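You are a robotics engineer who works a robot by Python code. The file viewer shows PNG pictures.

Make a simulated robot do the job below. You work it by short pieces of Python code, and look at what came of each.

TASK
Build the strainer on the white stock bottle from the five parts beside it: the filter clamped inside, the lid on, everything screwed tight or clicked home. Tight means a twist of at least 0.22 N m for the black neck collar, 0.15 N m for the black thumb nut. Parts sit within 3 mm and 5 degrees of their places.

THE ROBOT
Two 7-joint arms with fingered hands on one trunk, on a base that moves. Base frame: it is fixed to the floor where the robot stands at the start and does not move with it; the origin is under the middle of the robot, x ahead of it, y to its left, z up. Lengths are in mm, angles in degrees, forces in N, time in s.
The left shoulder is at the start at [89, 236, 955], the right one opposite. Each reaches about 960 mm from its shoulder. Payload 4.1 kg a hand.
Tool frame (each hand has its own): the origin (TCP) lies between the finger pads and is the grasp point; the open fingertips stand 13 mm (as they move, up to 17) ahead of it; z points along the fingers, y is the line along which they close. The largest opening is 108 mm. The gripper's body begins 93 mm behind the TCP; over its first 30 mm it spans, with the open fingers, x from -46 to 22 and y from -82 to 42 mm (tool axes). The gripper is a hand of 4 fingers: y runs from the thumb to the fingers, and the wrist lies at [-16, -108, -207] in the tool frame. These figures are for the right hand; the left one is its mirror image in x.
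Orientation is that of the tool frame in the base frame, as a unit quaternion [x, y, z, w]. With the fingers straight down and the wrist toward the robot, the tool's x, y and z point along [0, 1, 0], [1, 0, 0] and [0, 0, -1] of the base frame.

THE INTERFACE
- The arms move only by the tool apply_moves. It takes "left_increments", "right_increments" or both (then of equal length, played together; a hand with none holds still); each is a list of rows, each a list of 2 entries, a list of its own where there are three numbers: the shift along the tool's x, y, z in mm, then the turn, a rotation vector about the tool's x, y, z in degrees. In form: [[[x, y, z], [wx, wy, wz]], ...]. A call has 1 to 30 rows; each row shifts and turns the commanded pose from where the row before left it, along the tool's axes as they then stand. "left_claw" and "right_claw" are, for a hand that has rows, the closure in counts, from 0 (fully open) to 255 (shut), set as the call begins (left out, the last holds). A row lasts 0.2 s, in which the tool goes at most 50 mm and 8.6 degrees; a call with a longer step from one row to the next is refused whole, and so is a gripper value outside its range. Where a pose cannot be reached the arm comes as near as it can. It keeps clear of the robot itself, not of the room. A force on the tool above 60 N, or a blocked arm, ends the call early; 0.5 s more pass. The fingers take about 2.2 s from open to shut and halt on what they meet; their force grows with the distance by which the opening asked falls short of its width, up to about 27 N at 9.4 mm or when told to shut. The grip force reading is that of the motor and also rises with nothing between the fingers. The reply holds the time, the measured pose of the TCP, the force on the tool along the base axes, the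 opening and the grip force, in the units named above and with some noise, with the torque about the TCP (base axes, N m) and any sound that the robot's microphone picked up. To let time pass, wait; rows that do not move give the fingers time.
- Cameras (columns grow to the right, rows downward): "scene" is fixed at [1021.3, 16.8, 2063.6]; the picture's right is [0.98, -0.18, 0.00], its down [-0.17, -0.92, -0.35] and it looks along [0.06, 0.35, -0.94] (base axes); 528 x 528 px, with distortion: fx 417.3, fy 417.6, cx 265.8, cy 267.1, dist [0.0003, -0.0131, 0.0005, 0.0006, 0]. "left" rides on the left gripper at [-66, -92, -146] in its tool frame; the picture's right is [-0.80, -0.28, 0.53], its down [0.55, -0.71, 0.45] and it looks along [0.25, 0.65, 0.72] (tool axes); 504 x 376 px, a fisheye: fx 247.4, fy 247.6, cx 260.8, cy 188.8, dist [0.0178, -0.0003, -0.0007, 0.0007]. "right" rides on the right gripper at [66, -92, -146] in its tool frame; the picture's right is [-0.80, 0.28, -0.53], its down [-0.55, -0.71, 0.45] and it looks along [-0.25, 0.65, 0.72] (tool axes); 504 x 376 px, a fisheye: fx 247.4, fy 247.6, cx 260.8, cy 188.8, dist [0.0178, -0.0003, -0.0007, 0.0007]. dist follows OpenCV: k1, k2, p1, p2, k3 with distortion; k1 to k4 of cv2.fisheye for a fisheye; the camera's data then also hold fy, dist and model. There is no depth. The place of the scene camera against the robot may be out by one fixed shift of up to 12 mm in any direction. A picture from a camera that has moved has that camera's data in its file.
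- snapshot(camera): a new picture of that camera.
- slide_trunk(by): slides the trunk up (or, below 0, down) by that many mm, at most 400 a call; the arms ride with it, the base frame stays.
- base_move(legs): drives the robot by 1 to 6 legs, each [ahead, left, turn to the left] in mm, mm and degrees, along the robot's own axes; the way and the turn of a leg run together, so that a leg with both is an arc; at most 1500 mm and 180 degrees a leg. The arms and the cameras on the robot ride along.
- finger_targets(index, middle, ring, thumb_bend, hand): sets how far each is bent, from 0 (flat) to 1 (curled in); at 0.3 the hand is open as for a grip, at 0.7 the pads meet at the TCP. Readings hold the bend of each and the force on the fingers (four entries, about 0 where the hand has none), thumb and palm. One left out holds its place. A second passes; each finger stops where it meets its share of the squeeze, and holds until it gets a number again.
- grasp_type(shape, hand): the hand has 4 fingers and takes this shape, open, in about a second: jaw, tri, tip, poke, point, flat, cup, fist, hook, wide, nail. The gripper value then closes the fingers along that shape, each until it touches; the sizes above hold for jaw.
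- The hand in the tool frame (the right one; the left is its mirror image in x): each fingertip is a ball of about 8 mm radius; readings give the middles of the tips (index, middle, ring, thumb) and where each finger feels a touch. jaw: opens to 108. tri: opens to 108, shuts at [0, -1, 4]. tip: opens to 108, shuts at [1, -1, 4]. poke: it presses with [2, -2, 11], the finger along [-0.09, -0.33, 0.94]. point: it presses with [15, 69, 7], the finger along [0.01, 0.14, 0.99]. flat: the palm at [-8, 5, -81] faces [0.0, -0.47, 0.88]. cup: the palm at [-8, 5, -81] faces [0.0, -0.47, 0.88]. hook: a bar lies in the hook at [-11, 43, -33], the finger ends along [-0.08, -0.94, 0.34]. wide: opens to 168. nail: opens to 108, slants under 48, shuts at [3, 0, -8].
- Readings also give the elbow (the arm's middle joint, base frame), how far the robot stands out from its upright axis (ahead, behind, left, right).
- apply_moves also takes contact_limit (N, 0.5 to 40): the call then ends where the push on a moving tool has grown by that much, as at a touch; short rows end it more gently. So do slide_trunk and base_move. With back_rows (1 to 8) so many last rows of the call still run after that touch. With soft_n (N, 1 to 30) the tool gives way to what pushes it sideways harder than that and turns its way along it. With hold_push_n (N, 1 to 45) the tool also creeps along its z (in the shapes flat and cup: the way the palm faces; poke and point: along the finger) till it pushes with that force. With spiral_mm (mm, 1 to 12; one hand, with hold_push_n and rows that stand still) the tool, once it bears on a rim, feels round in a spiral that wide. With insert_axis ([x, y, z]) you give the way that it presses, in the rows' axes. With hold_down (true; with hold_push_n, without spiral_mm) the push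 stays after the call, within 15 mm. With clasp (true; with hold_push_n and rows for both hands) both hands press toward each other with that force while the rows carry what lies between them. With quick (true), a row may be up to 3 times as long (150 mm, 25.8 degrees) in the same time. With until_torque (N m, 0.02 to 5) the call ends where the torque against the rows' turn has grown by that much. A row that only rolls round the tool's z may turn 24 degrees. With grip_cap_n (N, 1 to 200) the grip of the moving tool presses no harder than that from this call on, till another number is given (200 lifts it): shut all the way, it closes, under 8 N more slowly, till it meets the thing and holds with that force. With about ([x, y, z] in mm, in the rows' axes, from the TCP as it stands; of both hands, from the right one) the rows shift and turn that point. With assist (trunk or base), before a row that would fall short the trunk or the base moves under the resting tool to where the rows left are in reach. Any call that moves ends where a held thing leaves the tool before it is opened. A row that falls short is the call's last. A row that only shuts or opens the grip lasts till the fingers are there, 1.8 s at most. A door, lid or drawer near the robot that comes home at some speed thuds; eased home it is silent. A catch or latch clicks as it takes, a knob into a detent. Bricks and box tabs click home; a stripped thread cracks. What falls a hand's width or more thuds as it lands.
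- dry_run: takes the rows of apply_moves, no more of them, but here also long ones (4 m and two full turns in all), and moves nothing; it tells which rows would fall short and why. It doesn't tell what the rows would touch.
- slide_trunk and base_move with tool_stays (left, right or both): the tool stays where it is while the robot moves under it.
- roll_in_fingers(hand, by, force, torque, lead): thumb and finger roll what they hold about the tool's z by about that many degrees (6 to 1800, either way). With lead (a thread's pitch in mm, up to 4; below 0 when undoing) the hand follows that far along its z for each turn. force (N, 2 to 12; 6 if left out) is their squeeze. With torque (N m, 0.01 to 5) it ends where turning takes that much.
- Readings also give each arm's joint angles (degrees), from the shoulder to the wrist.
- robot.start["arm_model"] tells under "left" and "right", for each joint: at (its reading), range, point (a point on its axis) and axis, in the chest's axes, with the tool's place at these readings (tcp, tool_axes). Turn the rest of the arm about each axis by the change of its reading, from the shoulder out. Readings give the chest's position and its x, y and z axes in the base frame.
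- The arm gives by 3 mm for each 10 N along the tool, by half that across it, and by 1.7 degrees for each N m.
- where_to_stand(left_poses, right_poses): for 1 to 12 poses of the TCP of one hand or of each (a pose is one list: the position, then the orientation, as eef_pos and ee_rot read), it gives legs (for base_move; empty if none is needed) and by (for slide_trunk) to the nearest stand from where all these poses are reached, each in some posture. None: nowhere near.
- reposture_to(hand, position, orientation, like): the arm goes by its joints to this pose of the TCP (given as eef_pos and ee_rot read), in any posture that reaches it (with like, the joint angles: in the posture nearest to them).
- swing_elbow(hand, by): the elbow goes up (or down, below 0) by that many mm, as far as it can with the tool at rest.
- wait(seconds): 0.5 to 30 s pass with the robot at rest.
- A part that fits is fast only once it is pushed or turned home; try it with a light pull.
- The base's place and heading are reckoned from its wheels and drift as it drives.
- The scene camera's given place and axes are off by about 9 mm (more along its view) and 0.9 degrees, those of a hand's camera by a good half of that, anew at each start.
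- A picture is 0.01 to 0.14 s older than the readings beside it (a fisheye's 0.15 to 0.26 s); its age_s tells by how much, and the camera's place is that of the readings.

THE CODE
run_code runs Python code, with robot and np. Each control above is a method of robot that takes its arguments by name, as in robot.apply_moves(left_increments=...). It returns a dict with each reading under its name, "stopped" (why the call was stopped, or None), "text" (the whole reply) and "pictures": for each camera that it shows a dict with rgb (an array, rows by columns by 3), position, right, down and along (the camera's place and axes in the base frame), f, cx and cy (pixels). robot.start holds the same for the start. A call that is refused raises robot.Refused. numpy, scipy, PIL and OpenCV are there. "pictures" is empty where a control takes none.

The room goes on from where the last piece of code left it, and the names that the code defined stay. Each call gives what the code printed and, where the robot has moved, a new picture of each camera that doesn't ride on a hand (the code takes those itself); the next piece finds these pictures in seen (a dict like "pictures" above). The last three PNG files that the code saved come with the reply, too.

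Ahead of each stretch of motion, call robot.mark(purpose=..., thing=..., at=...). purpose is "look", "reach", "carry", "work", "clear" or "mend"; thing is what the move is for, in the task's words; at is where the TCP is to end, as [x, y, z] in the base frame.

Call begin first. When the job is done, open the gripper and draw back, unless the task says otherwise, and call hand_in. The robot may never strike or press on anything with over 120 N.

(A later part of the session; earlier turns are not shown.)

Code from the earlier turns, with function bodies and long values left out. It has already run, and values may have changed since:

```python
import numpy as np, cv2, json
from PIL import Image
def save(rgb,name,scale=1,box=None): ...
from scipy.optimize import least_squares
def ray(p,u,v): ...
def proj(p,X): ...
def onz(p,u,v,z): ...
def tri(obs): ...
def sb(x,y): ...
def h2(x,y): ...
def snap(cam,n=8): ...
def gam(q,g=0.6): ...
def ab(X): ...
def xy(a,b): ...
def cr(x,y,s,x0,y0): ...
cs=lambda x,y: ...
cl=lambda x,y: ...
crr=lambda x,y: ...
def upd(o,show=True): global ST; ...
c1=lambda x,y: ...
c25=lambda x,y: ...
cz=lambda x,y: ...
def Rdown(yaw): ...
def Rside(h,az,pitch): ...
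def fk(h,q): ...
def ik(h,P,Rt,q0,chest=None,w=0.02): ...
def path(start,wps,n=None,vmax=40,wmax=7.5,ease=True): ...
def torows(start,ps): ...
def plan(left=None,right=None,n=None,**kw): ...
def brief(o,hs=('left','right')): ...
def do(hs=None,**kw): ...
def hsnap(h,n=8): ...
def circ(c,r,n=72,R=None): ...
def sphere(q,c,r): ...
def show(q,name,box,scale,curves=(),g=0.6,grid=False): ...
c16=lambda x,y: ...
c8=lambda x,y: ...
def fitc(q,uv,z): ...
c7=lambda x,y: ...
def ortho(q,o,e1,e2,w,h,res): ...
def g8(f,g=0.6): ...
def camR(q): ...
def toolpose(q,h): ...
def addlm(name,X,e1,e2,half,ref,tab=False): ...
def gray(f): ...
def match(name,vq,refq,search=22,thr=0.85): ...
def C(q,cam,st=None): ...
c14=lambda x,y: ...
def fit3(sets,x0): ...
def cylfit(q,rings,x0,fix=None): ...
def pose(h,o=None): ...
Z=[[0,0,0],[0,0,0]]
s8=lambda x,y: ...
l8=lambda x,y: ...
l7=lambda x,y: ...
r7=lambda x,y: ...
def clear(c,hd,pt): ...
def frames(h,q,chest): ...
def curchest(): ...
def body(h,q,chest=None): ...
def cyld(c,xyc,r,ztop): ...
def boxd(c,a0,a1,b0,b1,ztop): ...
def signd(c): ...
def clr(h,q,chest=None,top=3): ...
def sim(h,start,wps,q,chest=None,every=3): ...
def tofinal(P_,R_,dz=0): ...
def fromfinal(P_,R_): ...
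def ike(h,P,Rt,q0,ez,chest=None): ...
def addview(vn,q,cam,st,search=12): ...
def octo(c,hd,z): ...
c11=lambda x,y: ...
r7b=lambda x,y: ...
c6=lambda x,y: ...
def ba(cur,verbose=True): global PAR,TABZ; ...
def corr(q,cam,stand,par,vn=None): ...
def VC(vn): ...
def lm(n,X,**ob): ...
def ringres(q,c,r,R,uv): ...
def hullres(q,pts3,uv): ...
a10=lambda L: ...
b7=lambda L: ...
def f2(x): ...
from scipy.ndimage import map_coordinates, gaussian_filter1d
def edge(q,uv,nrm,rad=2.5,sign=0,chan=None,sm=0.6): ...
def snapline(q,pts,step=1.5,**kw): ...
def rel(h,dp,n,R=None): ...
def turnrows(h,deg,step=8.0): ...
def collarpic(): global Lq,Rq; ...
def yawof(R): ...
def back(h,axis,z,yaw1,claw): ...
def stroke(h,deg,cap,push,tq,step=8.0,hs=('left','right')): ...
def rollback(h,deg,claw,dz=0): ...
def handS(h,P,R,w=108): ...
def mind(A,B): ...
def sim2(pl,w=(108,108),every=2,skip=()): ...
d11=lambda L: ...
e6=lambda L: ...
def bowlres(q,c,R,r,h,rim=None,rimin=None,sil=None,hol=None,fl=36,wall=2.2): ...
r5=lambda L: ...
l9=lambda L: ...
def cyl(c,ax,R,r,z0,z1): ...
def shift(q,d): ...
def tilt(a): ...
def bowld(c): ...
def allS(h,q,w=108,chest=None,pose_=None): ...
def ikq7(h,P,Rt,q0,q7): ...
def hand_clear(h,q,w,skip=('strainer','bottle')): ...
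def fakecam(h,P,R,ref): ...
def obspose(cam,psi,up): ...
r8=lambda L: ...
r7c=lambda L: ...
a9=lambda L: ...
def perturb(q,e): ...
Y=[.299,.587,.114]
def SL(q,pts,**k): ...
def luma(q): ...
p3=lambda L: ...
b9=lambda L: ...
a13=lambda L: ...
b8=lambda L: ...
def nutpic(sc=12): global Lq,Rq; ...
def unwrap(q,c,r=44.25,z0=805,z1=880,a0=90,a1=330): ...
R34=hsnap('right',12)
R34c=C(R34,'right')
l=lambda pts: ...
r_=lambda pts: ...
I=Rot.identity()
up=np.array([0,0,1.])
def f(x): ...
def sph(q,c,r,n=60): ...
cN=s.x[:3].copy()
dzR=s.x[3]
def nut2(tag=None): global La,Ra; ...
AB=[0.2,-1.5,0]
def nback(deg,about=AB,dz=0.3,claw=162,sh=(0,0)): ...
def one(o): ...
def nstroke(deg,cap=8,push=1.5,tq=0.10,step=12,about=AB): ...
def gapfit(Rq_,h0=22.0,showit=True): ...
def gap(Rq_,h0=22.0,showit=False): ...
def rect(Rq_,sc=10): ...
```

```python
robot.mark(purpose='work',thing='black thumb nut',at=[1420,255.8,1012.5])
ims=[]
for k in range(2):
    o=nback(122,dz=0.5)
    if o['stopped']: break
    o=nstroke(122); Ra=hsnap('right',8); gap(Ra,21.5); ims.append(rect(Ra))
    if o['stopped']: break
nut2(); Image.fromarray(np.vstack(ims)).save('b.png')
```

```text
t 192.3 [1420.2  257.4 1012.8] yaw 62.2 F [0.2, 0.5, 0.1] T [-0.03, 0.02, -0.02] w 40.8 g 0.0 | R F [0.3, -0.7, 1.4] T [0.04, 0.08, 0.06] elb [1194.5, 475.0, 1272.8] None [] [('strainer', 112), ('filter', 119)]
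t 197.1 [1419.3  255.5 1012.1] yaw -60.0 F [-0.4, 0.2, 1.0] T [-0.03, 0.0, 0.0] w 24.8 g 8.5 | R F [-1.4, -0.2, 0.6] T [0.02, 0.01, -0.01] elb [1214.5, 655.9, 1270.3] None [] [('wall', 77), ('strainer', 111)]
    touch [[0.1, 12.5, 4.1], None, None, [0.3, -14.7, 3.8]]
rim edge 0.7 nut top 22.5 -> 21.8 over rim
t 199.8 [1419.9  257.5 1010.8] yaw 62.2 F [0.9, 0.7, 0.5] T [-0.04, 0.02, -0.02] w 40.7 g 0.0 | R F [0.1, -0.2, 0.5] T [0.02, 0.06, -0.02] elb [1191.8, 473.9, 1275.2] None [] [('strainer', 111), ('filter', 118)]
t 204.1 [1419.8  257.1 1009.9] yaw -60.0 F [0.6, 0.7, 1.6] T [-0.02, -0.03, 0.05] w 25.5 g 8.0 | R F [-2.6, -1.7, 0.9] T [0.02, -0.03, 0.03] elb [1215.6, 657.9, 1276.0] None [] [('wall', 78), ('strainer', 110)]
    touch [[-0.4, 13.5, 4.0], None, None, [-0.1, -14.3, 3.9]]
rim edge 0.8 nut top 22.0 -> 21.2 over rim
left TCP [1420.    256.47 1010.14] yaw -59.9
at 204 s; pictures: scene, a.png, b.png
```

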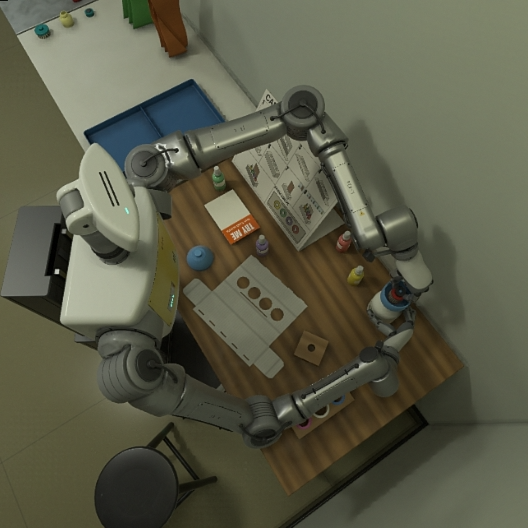

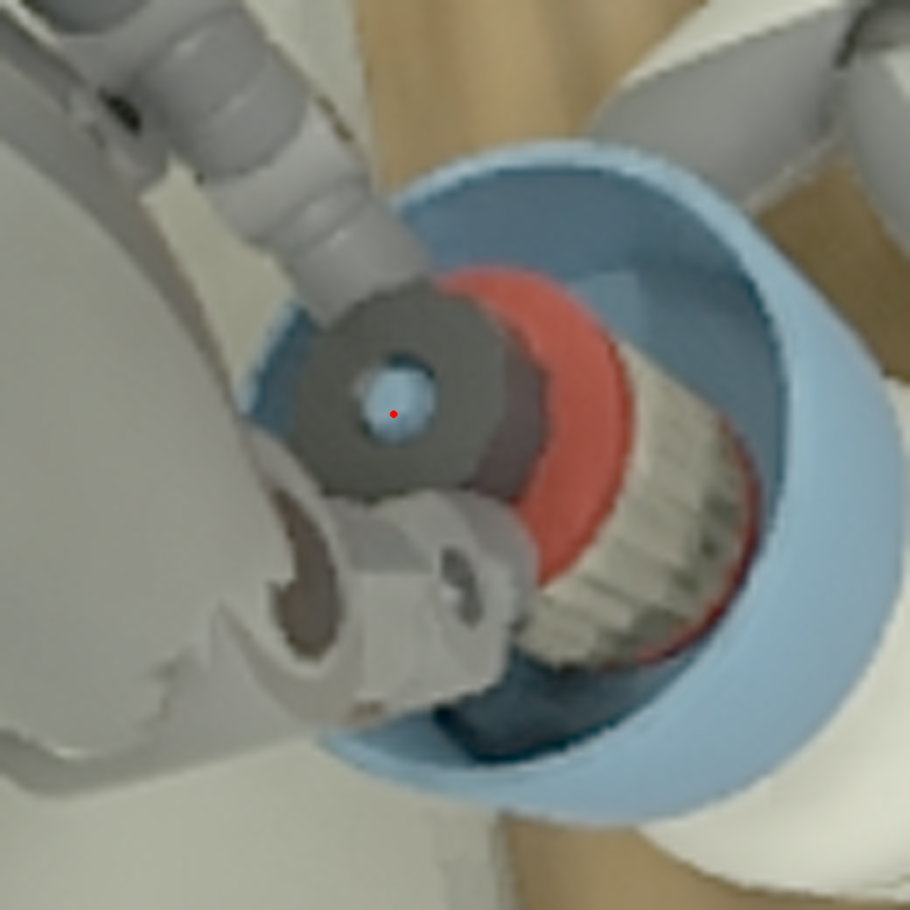

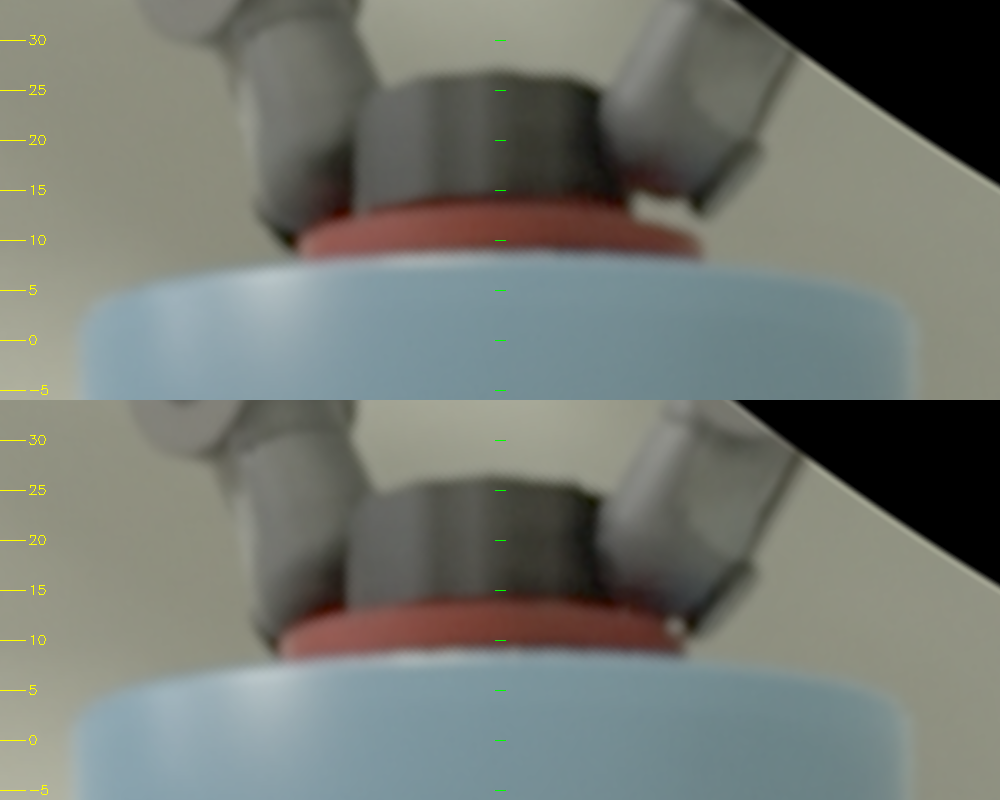

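```python
def nstroke2(deg,cap=12,tq=0.12,step=12,about=AB,tail=0):
    n=int(np.ceil(deg/step)); rows=[Z]+[[[0,0,0],[0,0,float(deg/n)]] for i in range(n)]+[Z]*tail
    o=upd(robot.apply_moves(left_increments=rows,left_claw=255,grip_cap_n=cap,until_torque=tq,about=about),False); one(o); print('    touch',o.get('left_touch')); return o
robot.mark(purpose='work',thing='black thumb nut',at=[1420,255.8,1013])
o=nback(122,dz=3.0,sh=(0,0.6))
if not o['stopped']:
    o=nstroke2(122,cap=12,tq=0.12,step=12); Ra=hsnap('right',8); gap(Ra,20.5)
nut2(); Image.fromarray(rect(Ra)).save('b.png')
```

```text
t 206.0 [1418.3  255.8 1013. ] yaw 61.9 F [0.4, 0.3, -0.1] T [-0.03, -0.02, 0.0] w 40.6 g 0.1 | R F [0.2, -0.4, 1.3] T [0.01, 0.07, 0.03] elb [1192.9, 473.0, 1271.3] None [] [('strainer', 111), ('filter', 118)]
t 209.5 [1419.7  253.5 1014.2] yaw -59.7 F [1.8, 0.6, 0.2] T [0.01, 0.01, 0.03] w 21.9 g 11.6 | R F [-0.4, -0.5, 2.0] T [0.01, -0.02, 0.01] elb [1211.0, 651.5, 1292.2] None [] [('wall', 80), ('strainer', 112)]
    touch [[0.1, 13.1, 3.9], None, None, [0.3, -13.8, 3.3]]
rim edge 0.6 nut top 21.6 -> 21.0 over rim
left TCP [1420.12  254.73 1013.14] yaw -59.6
at 209 s; pictures: scene, a.png, b.png
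```

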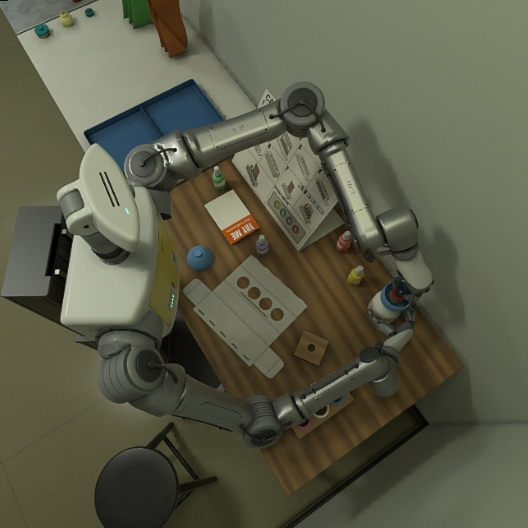

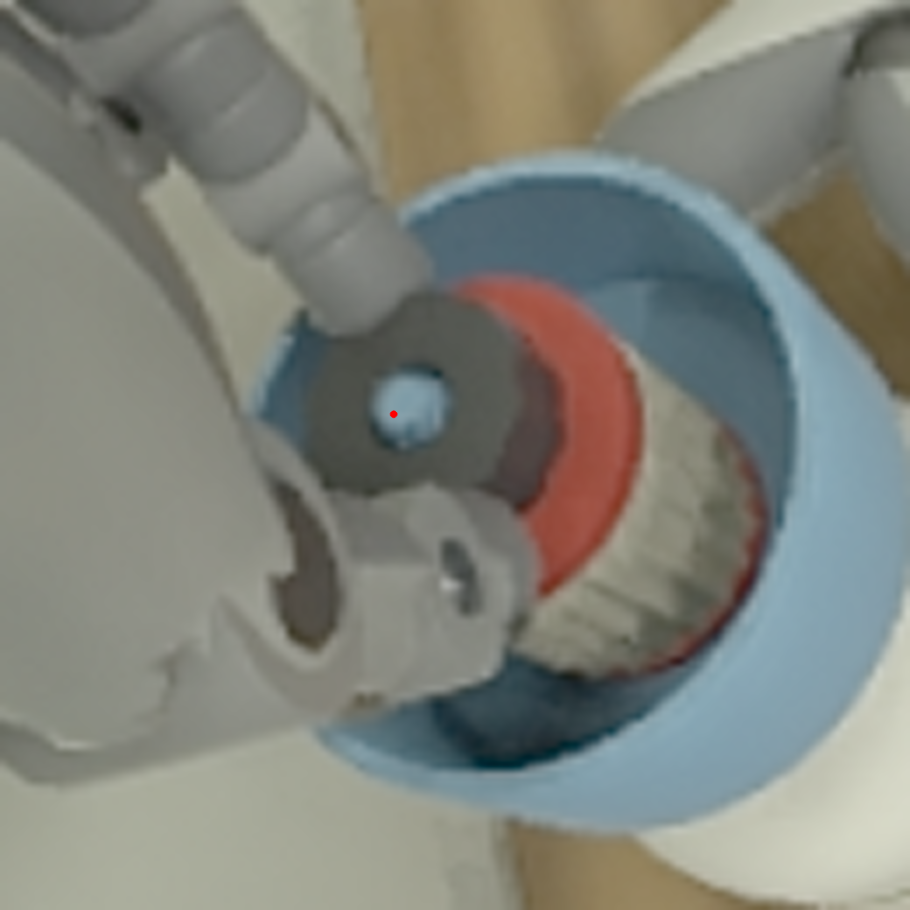

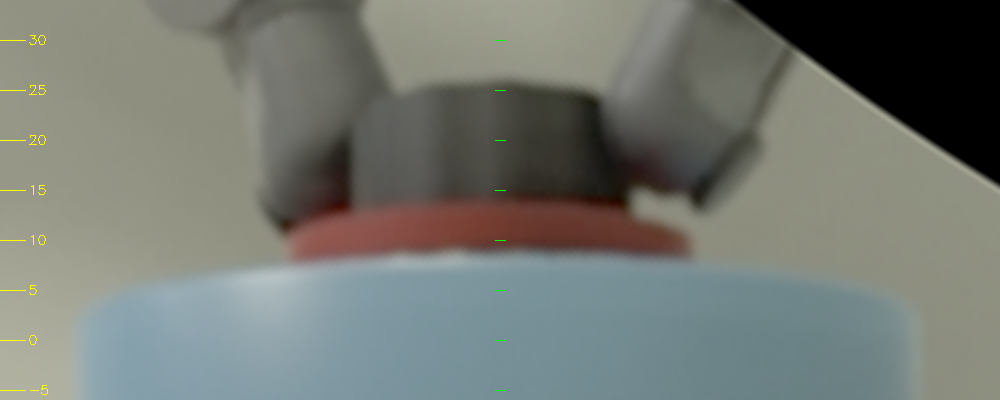

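```python
robot.mark(purpose='work',thing='black thumb nut',at=[1420,255.5,1012.3])
ims=[]
for k in range(2):
    o=nback(122,dz=-0.4)
    if o['stopped']: break
    o=nstroke2(122,cap=16,tq=0.15,step=10); Ra=hsnap('right',8); gap(Ra,20.2); ims.append(rect(Ra))
    if o['stopped']: break
nut2(); Image.fromarray(np.vstack(ims)).save('b.png')
```

```text
t 212.6 [1417.9  256.8 1013.4] yaw 62.5 F [0.3, 0.2, 0.9] T [0.0, -0.02, 0.0] w 38.6 g 0.1 | R F [-0.3, -0.6, 0.5] T [0.02, 0.03, 0.06] elb [1193.8, 475.4, 1275.1] None [] [('strainer', 112), ('filter', 118)]
t 216.7 [1418.8  254.6 1011.9] yaw -59.6 F [0.4, 1.5, -0.6] T [0.0, 0.0, 0.02] w 19.7 g 16.3 | R F [-1.0, -0.5, 0.7] T [0.05, -0.01, -0.03] elb [1212.0, 655.5, 1293.2] None [] [('wall', 83), ('strainer', 112)]
    touch [[-0.7, 13.6, 4.8], None, None, [0.1, -12.8, 2.8]]
rim edge 0.8 nut top 21.1 -> 20.3 over rim
t 219.6 [1419.6  256.9 1012.2] yaw 62.3 F [0.5, -0.6, 0.0] T [-0.03, 0.0, -0.03] w 38.0 g 0.1 | R F [-0.9, 0.0, 0.8] T [-0.04, 0.09, 0.03] elb [1193.5, 477.2, 1266.3] None [] [('strainer', 110), ('filter', 116)]
t 223.9 [1420.6  254.1 1011.7] yaw -60.0 F [-0.1, 1.1, -0.4] T [0.01, 0.0, 0.04] w 23.6 g 16.0 | R F [-0.4, -0.5, 2.0] T [0.05, 0.01, 0.03] elb [1211.3, 654.7, 1289.5] None [] [('wall', 80), ('strainer', 111)]
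    touch [[0.2, 13.5, 3.7], None, None, [-0.2, -14.4, 2.8]]
rim edge 0.7 nut top 20.1 -> 19.4 over rim
left TCP [1420.22  254.78 1011.32] yaw -59.9
at 224 s; pictures: scene, a.png, b.png
```

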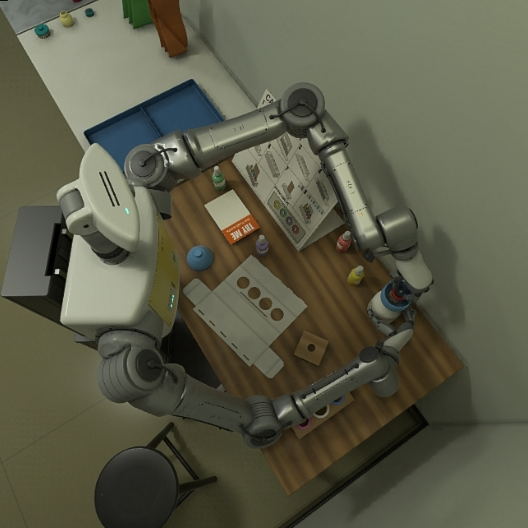

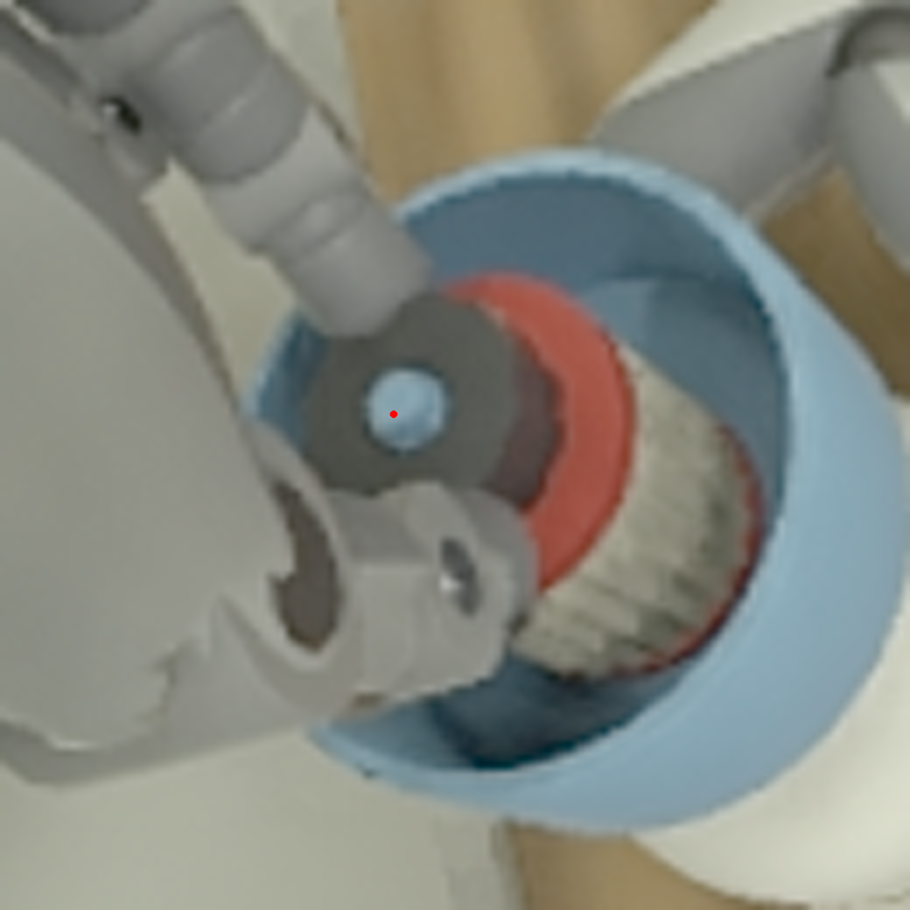

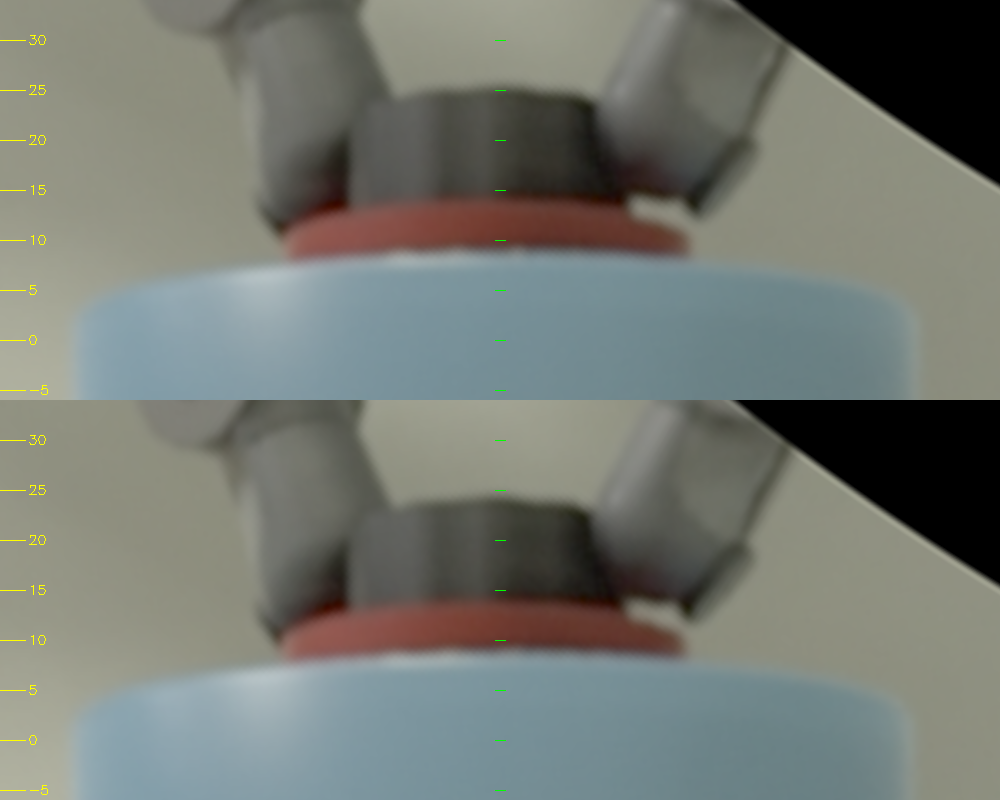

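```python
robot.mark(purpose='work',thing='black thumb nut',at=[1420,255.5,1011])
ims=[]
for k in range(2):
    o=nback(122,dz=-0.4)
    if o['stopped']: break
    o=nstroke2(122,cap=18,tq=0.16,step=8); Ra=hsnap('right',8); gap(Ra,19); ims.append(rect(Ra))
    if o['stopped'] or o['left_ft_torque'][2]>0.1: break
nut2(); Image.fromarray(np.vstack(ims)).save('b.png')
```

```text
t 226.8 [1420.2  257.  1012.3] yaw 62.6 F [-0.1, 0.4, 0.4] T [0.02, -0.02, 0.01] w 39.8 g 0.1 | R F [0.1, -0.1, 0.1] T [0.04, 0.09, 0.0] elb [1192.3, 476.8, 1276.3] None [] [('strainer', 111), ('filter', 118)]
t 230.8 [1420.1  256.4 1011.1] yaw -14.5 F [0.5, 0.6, -0.2] T [-0.01, -0.04, 0.13] w 21.6 g 18.3 | R F [-0.1, -0.2, 0.5] T [0.05, 0.05, -0.14] elb [1214.2, 621.1, 1291.2] stopped in row 12 (left hand): the torque grew by the amount asked; the commanded pose is now the measured one ['stopped in row 12 (left hand): the torque grew by the amount asked; the commanded pose is now the measured one'] [('strainer', 112), ('filter', 118)]
    touch [[-4.0, 13.3, 3.4], None, None, [0.2, -14.3, 3.3]]
rim edge 0.7 nut top 19.4 -> 18.7 over rim
left TCP [1421.48  255.88 1010.94] yaw -14.7
at 231 s; pictures: scene, a.png, b.png
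```

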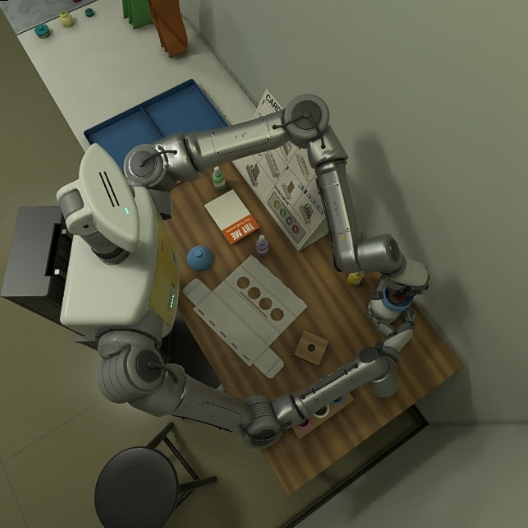

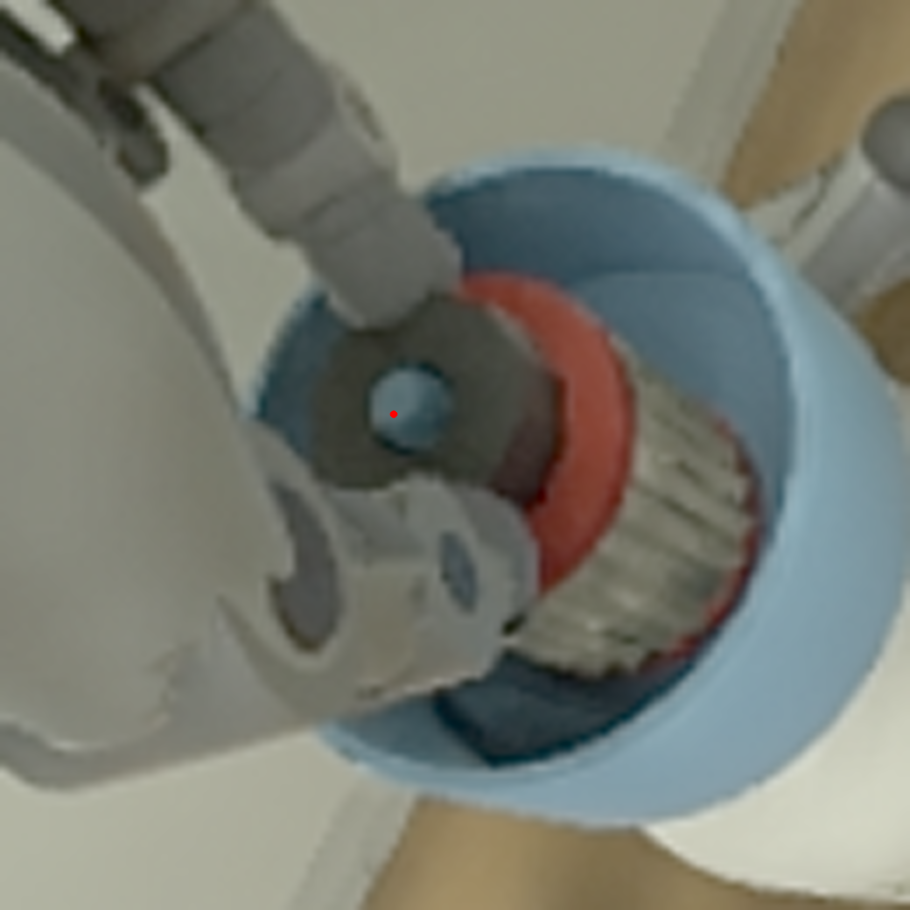

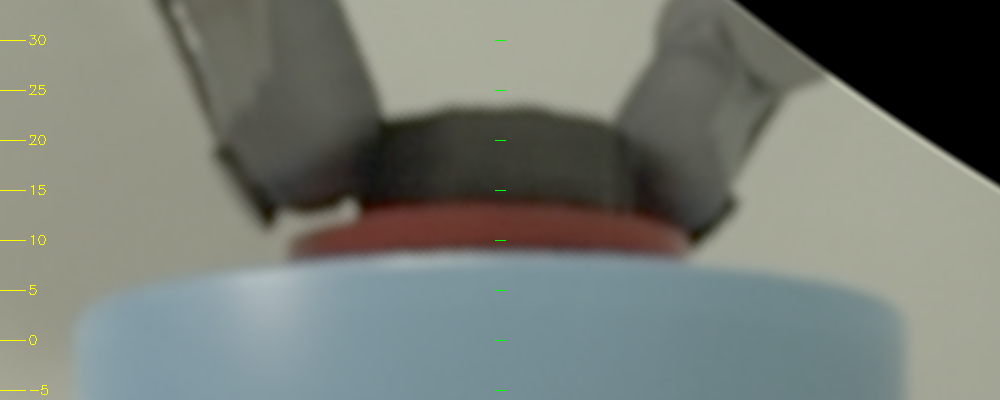

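```python
robot.mark(purpose='work',thing='black thumb nut',at=[1420.7,256,1011])
o=do(hs=['left','right'],left_increments=[[[0,0,0],[0,0,3.0]]]*10,grip_cap_n=22,until_torque=0.10,about=[0,-0.7,0])
nut2(); gap(Ra,18.6); Image.fromarray(rect(Ra)).save('b.png')
```

```text
t 232.1 stopped: stopped in row 4 (left hand): the torque grew by the amount asked; the commanded pose is now the measured one
left [1420.2  256.8 1011.2] yaw -22.4 z [0.012, 0.008, -1.0] F [-0.6, -1.3, 0.8] T [-0.06, -0.01, -0.1] w 20.4 grip 21.6 ff [20.8, 0.1, 0.0, 0.1, 19.9, 0.1]
   q [96.7, 37.7, -94.5, 97.8, 60.0, -58.9, 80.9] elbow [1215.6, 633.2, 1288.4] tips [[-3.8, 15.6, 4.2], [9.1, -2.6, -63.1], [27.3, -3.8, -70.5], [0.6, -18.9, 2.9]]
right [1422.3  255.3  856.1] yaw 4.4 z [-0.07, 0.905, -0.419] F [-0.1, 0.7, 0.0] T [0.02, 0.11, 0.14] w 91.7 grip 14.3 ff [6.2, 6.1, 0.2, 0.0, 11.7, 0.0]
   q [37.1, 20.7, -22.6, 77.6, 81.7, -48.9, 24.0] elbow [983.7, 5.9, 926.5] tips [[8.9, 54.8, 6.2], [-9.4, 47.6, 5.6], [-27.4, 47.9, 0.3], [-6.4, -51.0, 2.8]]
  > left_touch: [[-1.3, 13.1, 4.0], -, -, [1.2, -13.7, 3.8]]
  > right_touch: [[10.0, 40.7, -14.1], [-10.0, 43.2, 3.9], -, [-6.3, -46.2, 4.3]]
  > left joints allow a turn about the tool's z of: [110.0, -110.0]
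  > stops so far: 1
  > stopped in row 4 (left hand): the torque grew by the amount asked; the commanded pose is now the measured one
left TCP [1420.99  256.55 1011.65] yaw -22.4
rim edge 0.7 nut top 18.3 -> 17.6 over rim
at 232 s; pictures: scene, a.png, b.png
```

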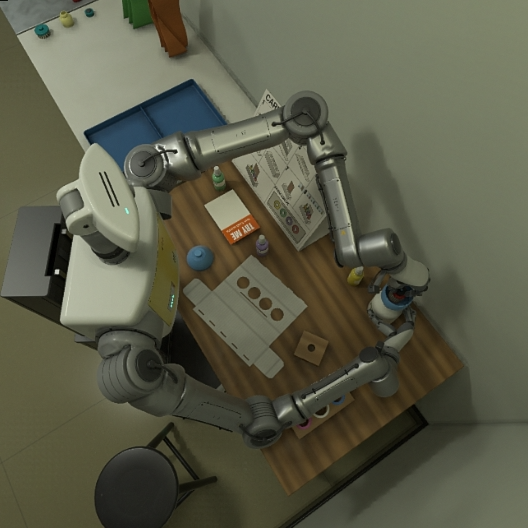

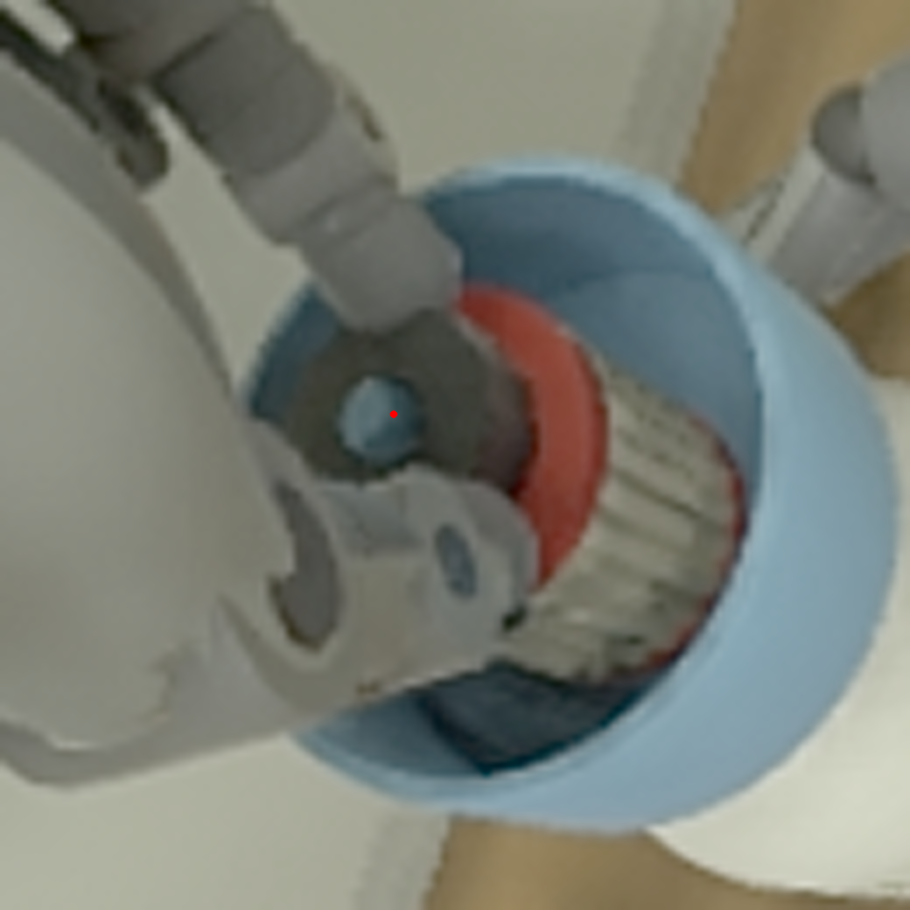

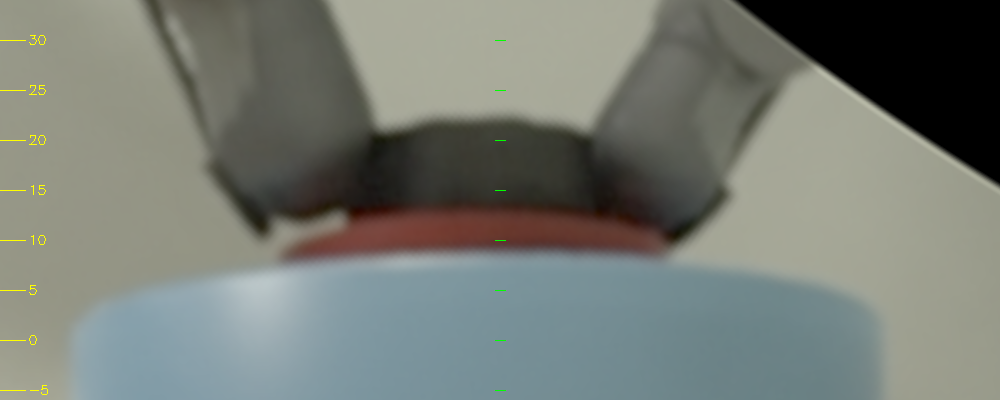

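```python
robot.mark(purpose='mend',thing='black thumb nut',at=[1420.2,256,1033])
o=do(**{'left_increments':[Z]+plan(left=[(np.array([1420.0,255.8,1033.]),Rdown(-12))],n=3)['left_increments']},left_claw=150,hs=['left','right'])
o=upd(robot.grasp_type(shape='tri',hand='left'),False); brief(o,['left'])
nut2(); gap(Ra,18.6); Image.fromarray(rect(Ra)).save('b.png')
```

```text
t 234.4 stopped: None
left [1420.5  255.2 1032.3] yaw -11.8 z [0.003, -0.0, -1.0] F [-0.5, 1.3, -0.1] T [-0.03, 0.0, -0.02] w 47.0 grip 0.1 ff [0.0, 0.0, 0.0, 0.1, 0.0, 0.0]
   q [98.8, 36.3, -93.2, 97.4, 62.1, -66.7, 89.8] elbow [1210.6, 618.1, 1301.4] tips [[0.2, 29.3, 4.1], [9.1, -4.1, -51.3], [26.8, -7.8, -60.2], [2.9, -30.6, 1.7]]
right [1422.5  255.1  855.8] yaw 4.3 z [-0.068, 0.906, -0.417] F [0.8, 0.1, 0.2] T [0.04, 0.04, -0.02] w 91.7 grip 13.5 ff [6.4, 5.7, 0.3, 0.0, 12.0, 0.0]
   q [37.0, 20.6, -22.5, 77.7, 81.6, -48.7, 23.9] elbow [982.2, 4.3, 925.8] tips [[8.9, 54.8, 6.2], [-9.4, 47.6, 5.6], [-27.4, 47.9, 0.3], [-6.4, -51.0, 2.8]]
  > right_touch: [[9.6, 41.3, -13.8], [-9.4, 43.5, 4.0], -, [-5.7, -46.7, 4.1]]
  > left joints allow a turn about the tool's z of: [120.0, -100.0]
  > stops so far: 1
t 235.3 stopped: None
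left [1420.5  255.  1032.2] yaw -11.8 z [0.004, 0.001, -1.0] F [-0.4, -0.4, 0.3] T [-0.02, 0.0, 0.01] w 99.6 grip 0.0 ff [0.0, 0.0, 0.1, 0.0, 0.0, 0.0]
   q [98.8, 36.3, -93.2, 97.4, 62.1, -66.7, 89.7] elbow [1210.6, 618.1, 1301.4] tips [[-9.6, 60.9, 2.6], [10.8, 55.9, 4.3], [26.8, -7.8, -60.2], [7.0, -60.6, 1.7]]
  > right_touch: [[10.3, 41.1, -14.3], [-9.0, 43.0, 4.6], -, [-6.1, -46.6, 4.1]]
  > stops so far: 1
left TCP [1419.75  255.94 1033.11] yaw -11.8
rim edge 0.7 nut top 18.8 -> 18.1 over rim
at 236 s; pictures: scene, a.png, b.png
```

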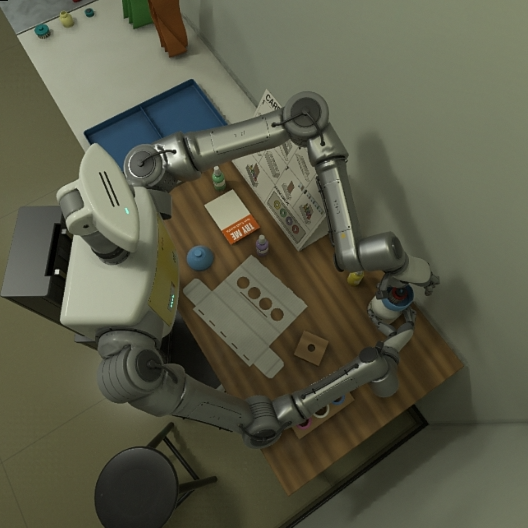

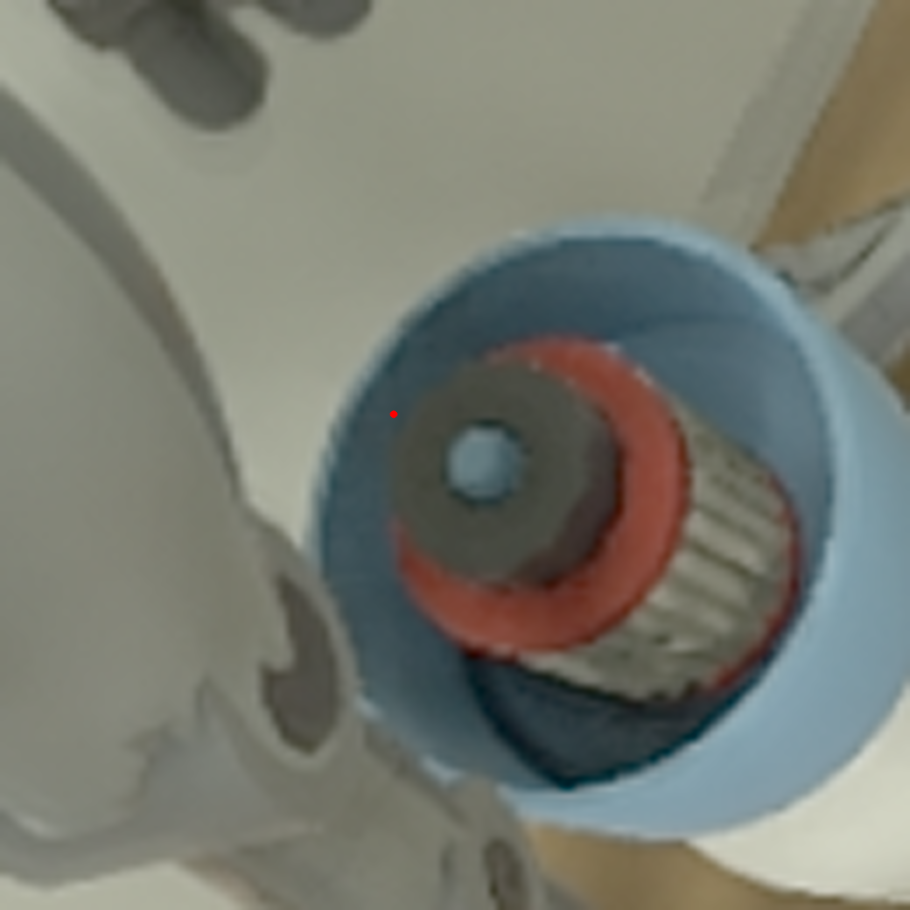

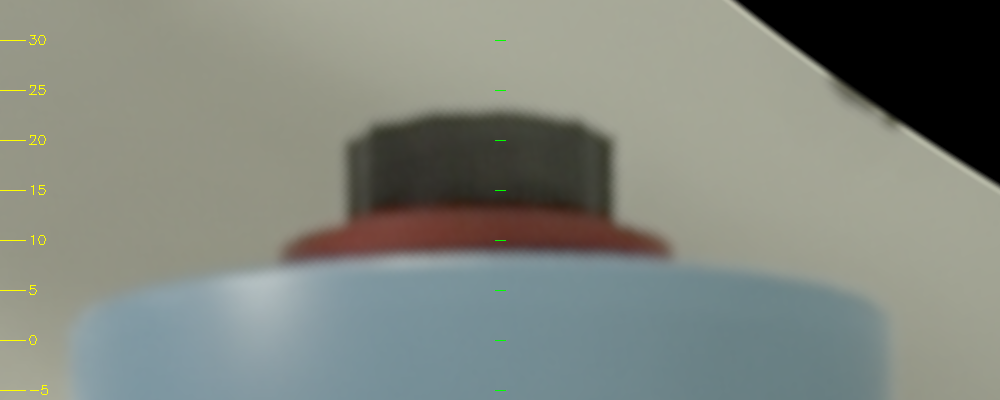

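```python
Lc=C(La,'left'); Pl,Rl=toolpose(La,'left')
def intool(Lc,Pl,Rl,uv,zt):
    o_,d_=ray(Lc,*uv); o_=Rl.inv().apply(o_-Pl); d_=Rl.inv().apply(d_); return o_+d_*(zt-o_[2])/d_[2]
ref=intool(Lc,Pl,Rl,cr(408,410,7,205,180),1.0); now=intool(Lc,Pl,Rl,cr(484,462,7,205,180),22.6); print(ref,now)
dxy=now[:2]-ref[:2]+np.array([0,-0.5])-np.array([0.4,-0.4]); print(dxy)
tgt=Pl+Rl.apply([dxy[0],dxy[1],22.0]); print(tgt)
robot.mark(purpose='reach',thing='black thumb nut',at=tgt.tolist())
o=do(**plan(left=[(tgt,Rdown(-12))],n=5),left_claw=168)
nut2(); Image.fromarray(rect(Ra)).save('b.png')
```

```text
[-1.77 -1.08  1.  ] [ 0.63  0.64 22.6 ]
[2.   1.62]
[1421.84  257.59 1011.12]
t 237.2 stopped: None
left [1422.4  256.3 1010.7] yaw -11.8 z [-0.004, 0.002, -1.0] F [0.3, 0.0, 0.3] T [-0.01, -0.01, 0.01] w 40.9 grip 7.8 ff [0.0, 0.0, 0.0, 0.0, 0.1, 0.0]
   q [97.4, 35.5, -94.6, 96.6, 60.8, -65.3, 90.3] elbow [1213.5, 616.4, 1287.6] tips [[-9.3, 26.3, 4.2], [9.7, 26.6, 3.8], [26.8, -7.8, -60.2], [1.9, -28.0, 3.0]]
  > right_touch: [[9.9, 40.9, -14.3], [-9.1, 42.4, 4.6], -, [-6.0, -46.0, 4.2]]
  > left joints allow a turn about the tool's z of: [120.0, -100.0]
  > stops so far: 1
left TCP [1422.57  256.52 1011.11] yaw -11.9
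at 237 s; pictures: scene, a.png, b.png
```

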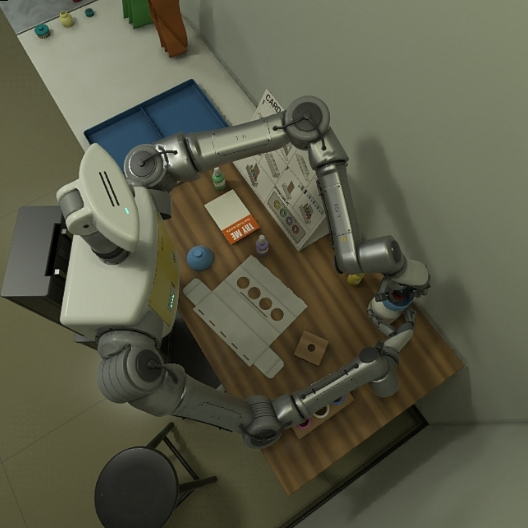

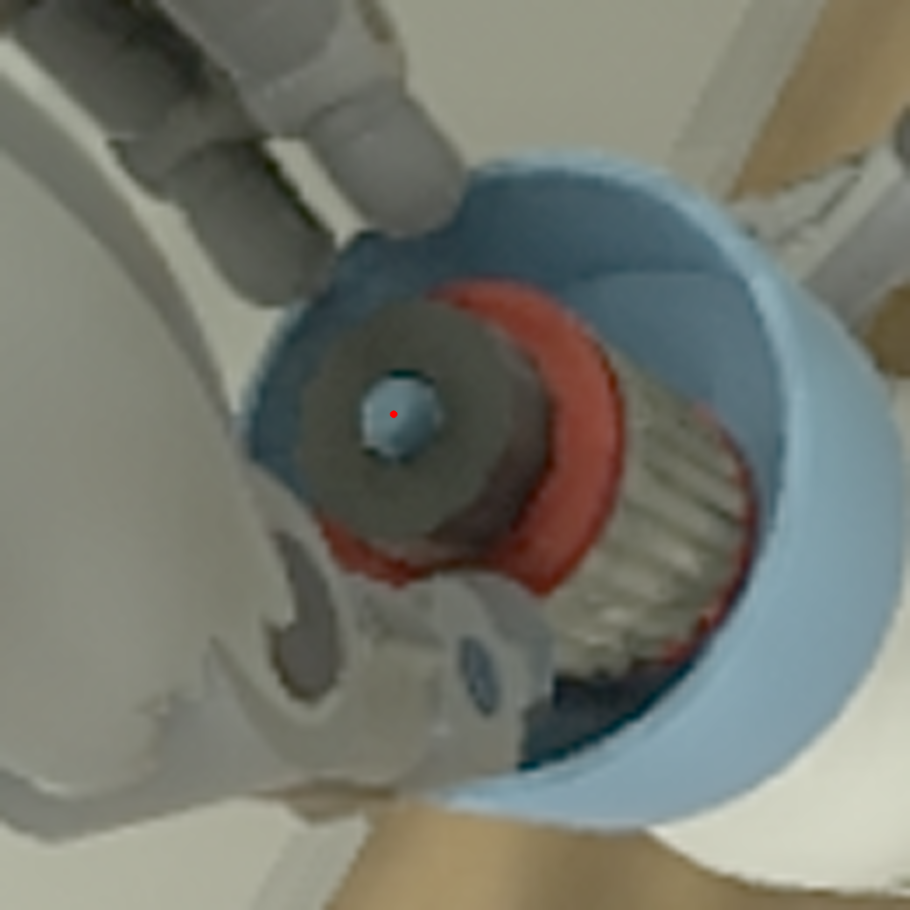

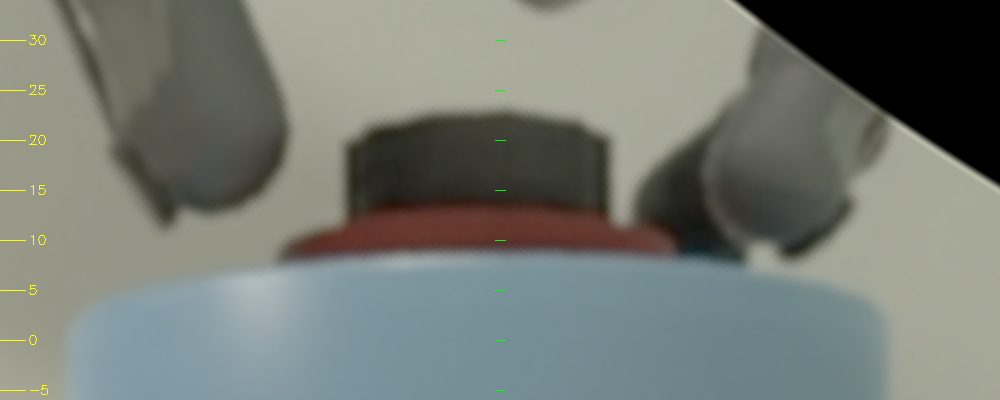

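```python
robot.mark(purpose='work',thing='black thumb nut',at=[1422.3,256.5,1011])
o=do(hs=['left','right'],left_increments=[Z,Z]+[[[0,0,0],[0,0,2.5]]]*15,left_claw=255,grip_cap_n=18,until_torque=0.21,about=[0.3,-0.5,0])
nut2(); Image.fromarray(rect(Ra)).save('b.png')
```

```text
t 241.3 stopped: stopped in row 10 (left hand): the torque grew by the amount asked; the commanded pose is now the measured one
left [1421.8  257.8 1011.2] yaw -29.2 z [-0.003, 0.001, -1.0] F [0.2, -0.9, -0.5] T [-0.04, -0.07, 0.24] w 19.0 grip 17.6 ff [9.9, 10.7, 0.0, 0.0, 17.2, 0.1]
   q [96.4, 39.2, -94.2, 97.4, 62.7, -53.6, 72.7] elbow [1210.9, 639.4, 1286.5] tips [[-8.4, 16.2, 4.0], [9.6, 15.1, 4.1], [27.9, -4.0, -70.6], [1.1, -19.9, 3.7]]
right [1424.2  254.5  854.2] yaw 3.6 z [-0.057, 0.908, -0.416] F [-0.3, 1.0, 0.9] T [0.05, 0.03, -0.15] w 91.7 grip 13.6 ff [5.9, 5.3, 0.2, 0.0, 11.5, 0.1]
   q [36.7, 20.7, -22.6, 78.3, 80.8, -48.2, 25.0] elbow [980.1, 7.4, 923.0] tips [[8.9, 54.8, 6.2], [-9.4, 47.6, 5.6], [-27.4, 47.9, 0.3], [-6.4, -51.0, 2.8]]
  > left_touch: [[-7.1, 11.6, 3.4], [7.0, 10.7, 4.7], -, [0.3, -14.0, 3.1]]
  > right_touch: [[10.0, 41.3, -13.3], [-8.7, 43.1, 3.3], -, [-5.7, -45.4, 3.6]]
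  > left joints allow a turn about the tool's z of: [100.0, -120.0]
  > stops so far: 1
  > stopped in row 10 (left hand): the torque grew by the amount asked; the commanded pose is now the measured one
left TCP [1423.1   258.16 1011.13] yaw -29.3
at 241 s; pictures: scene, a.png, b.png
```

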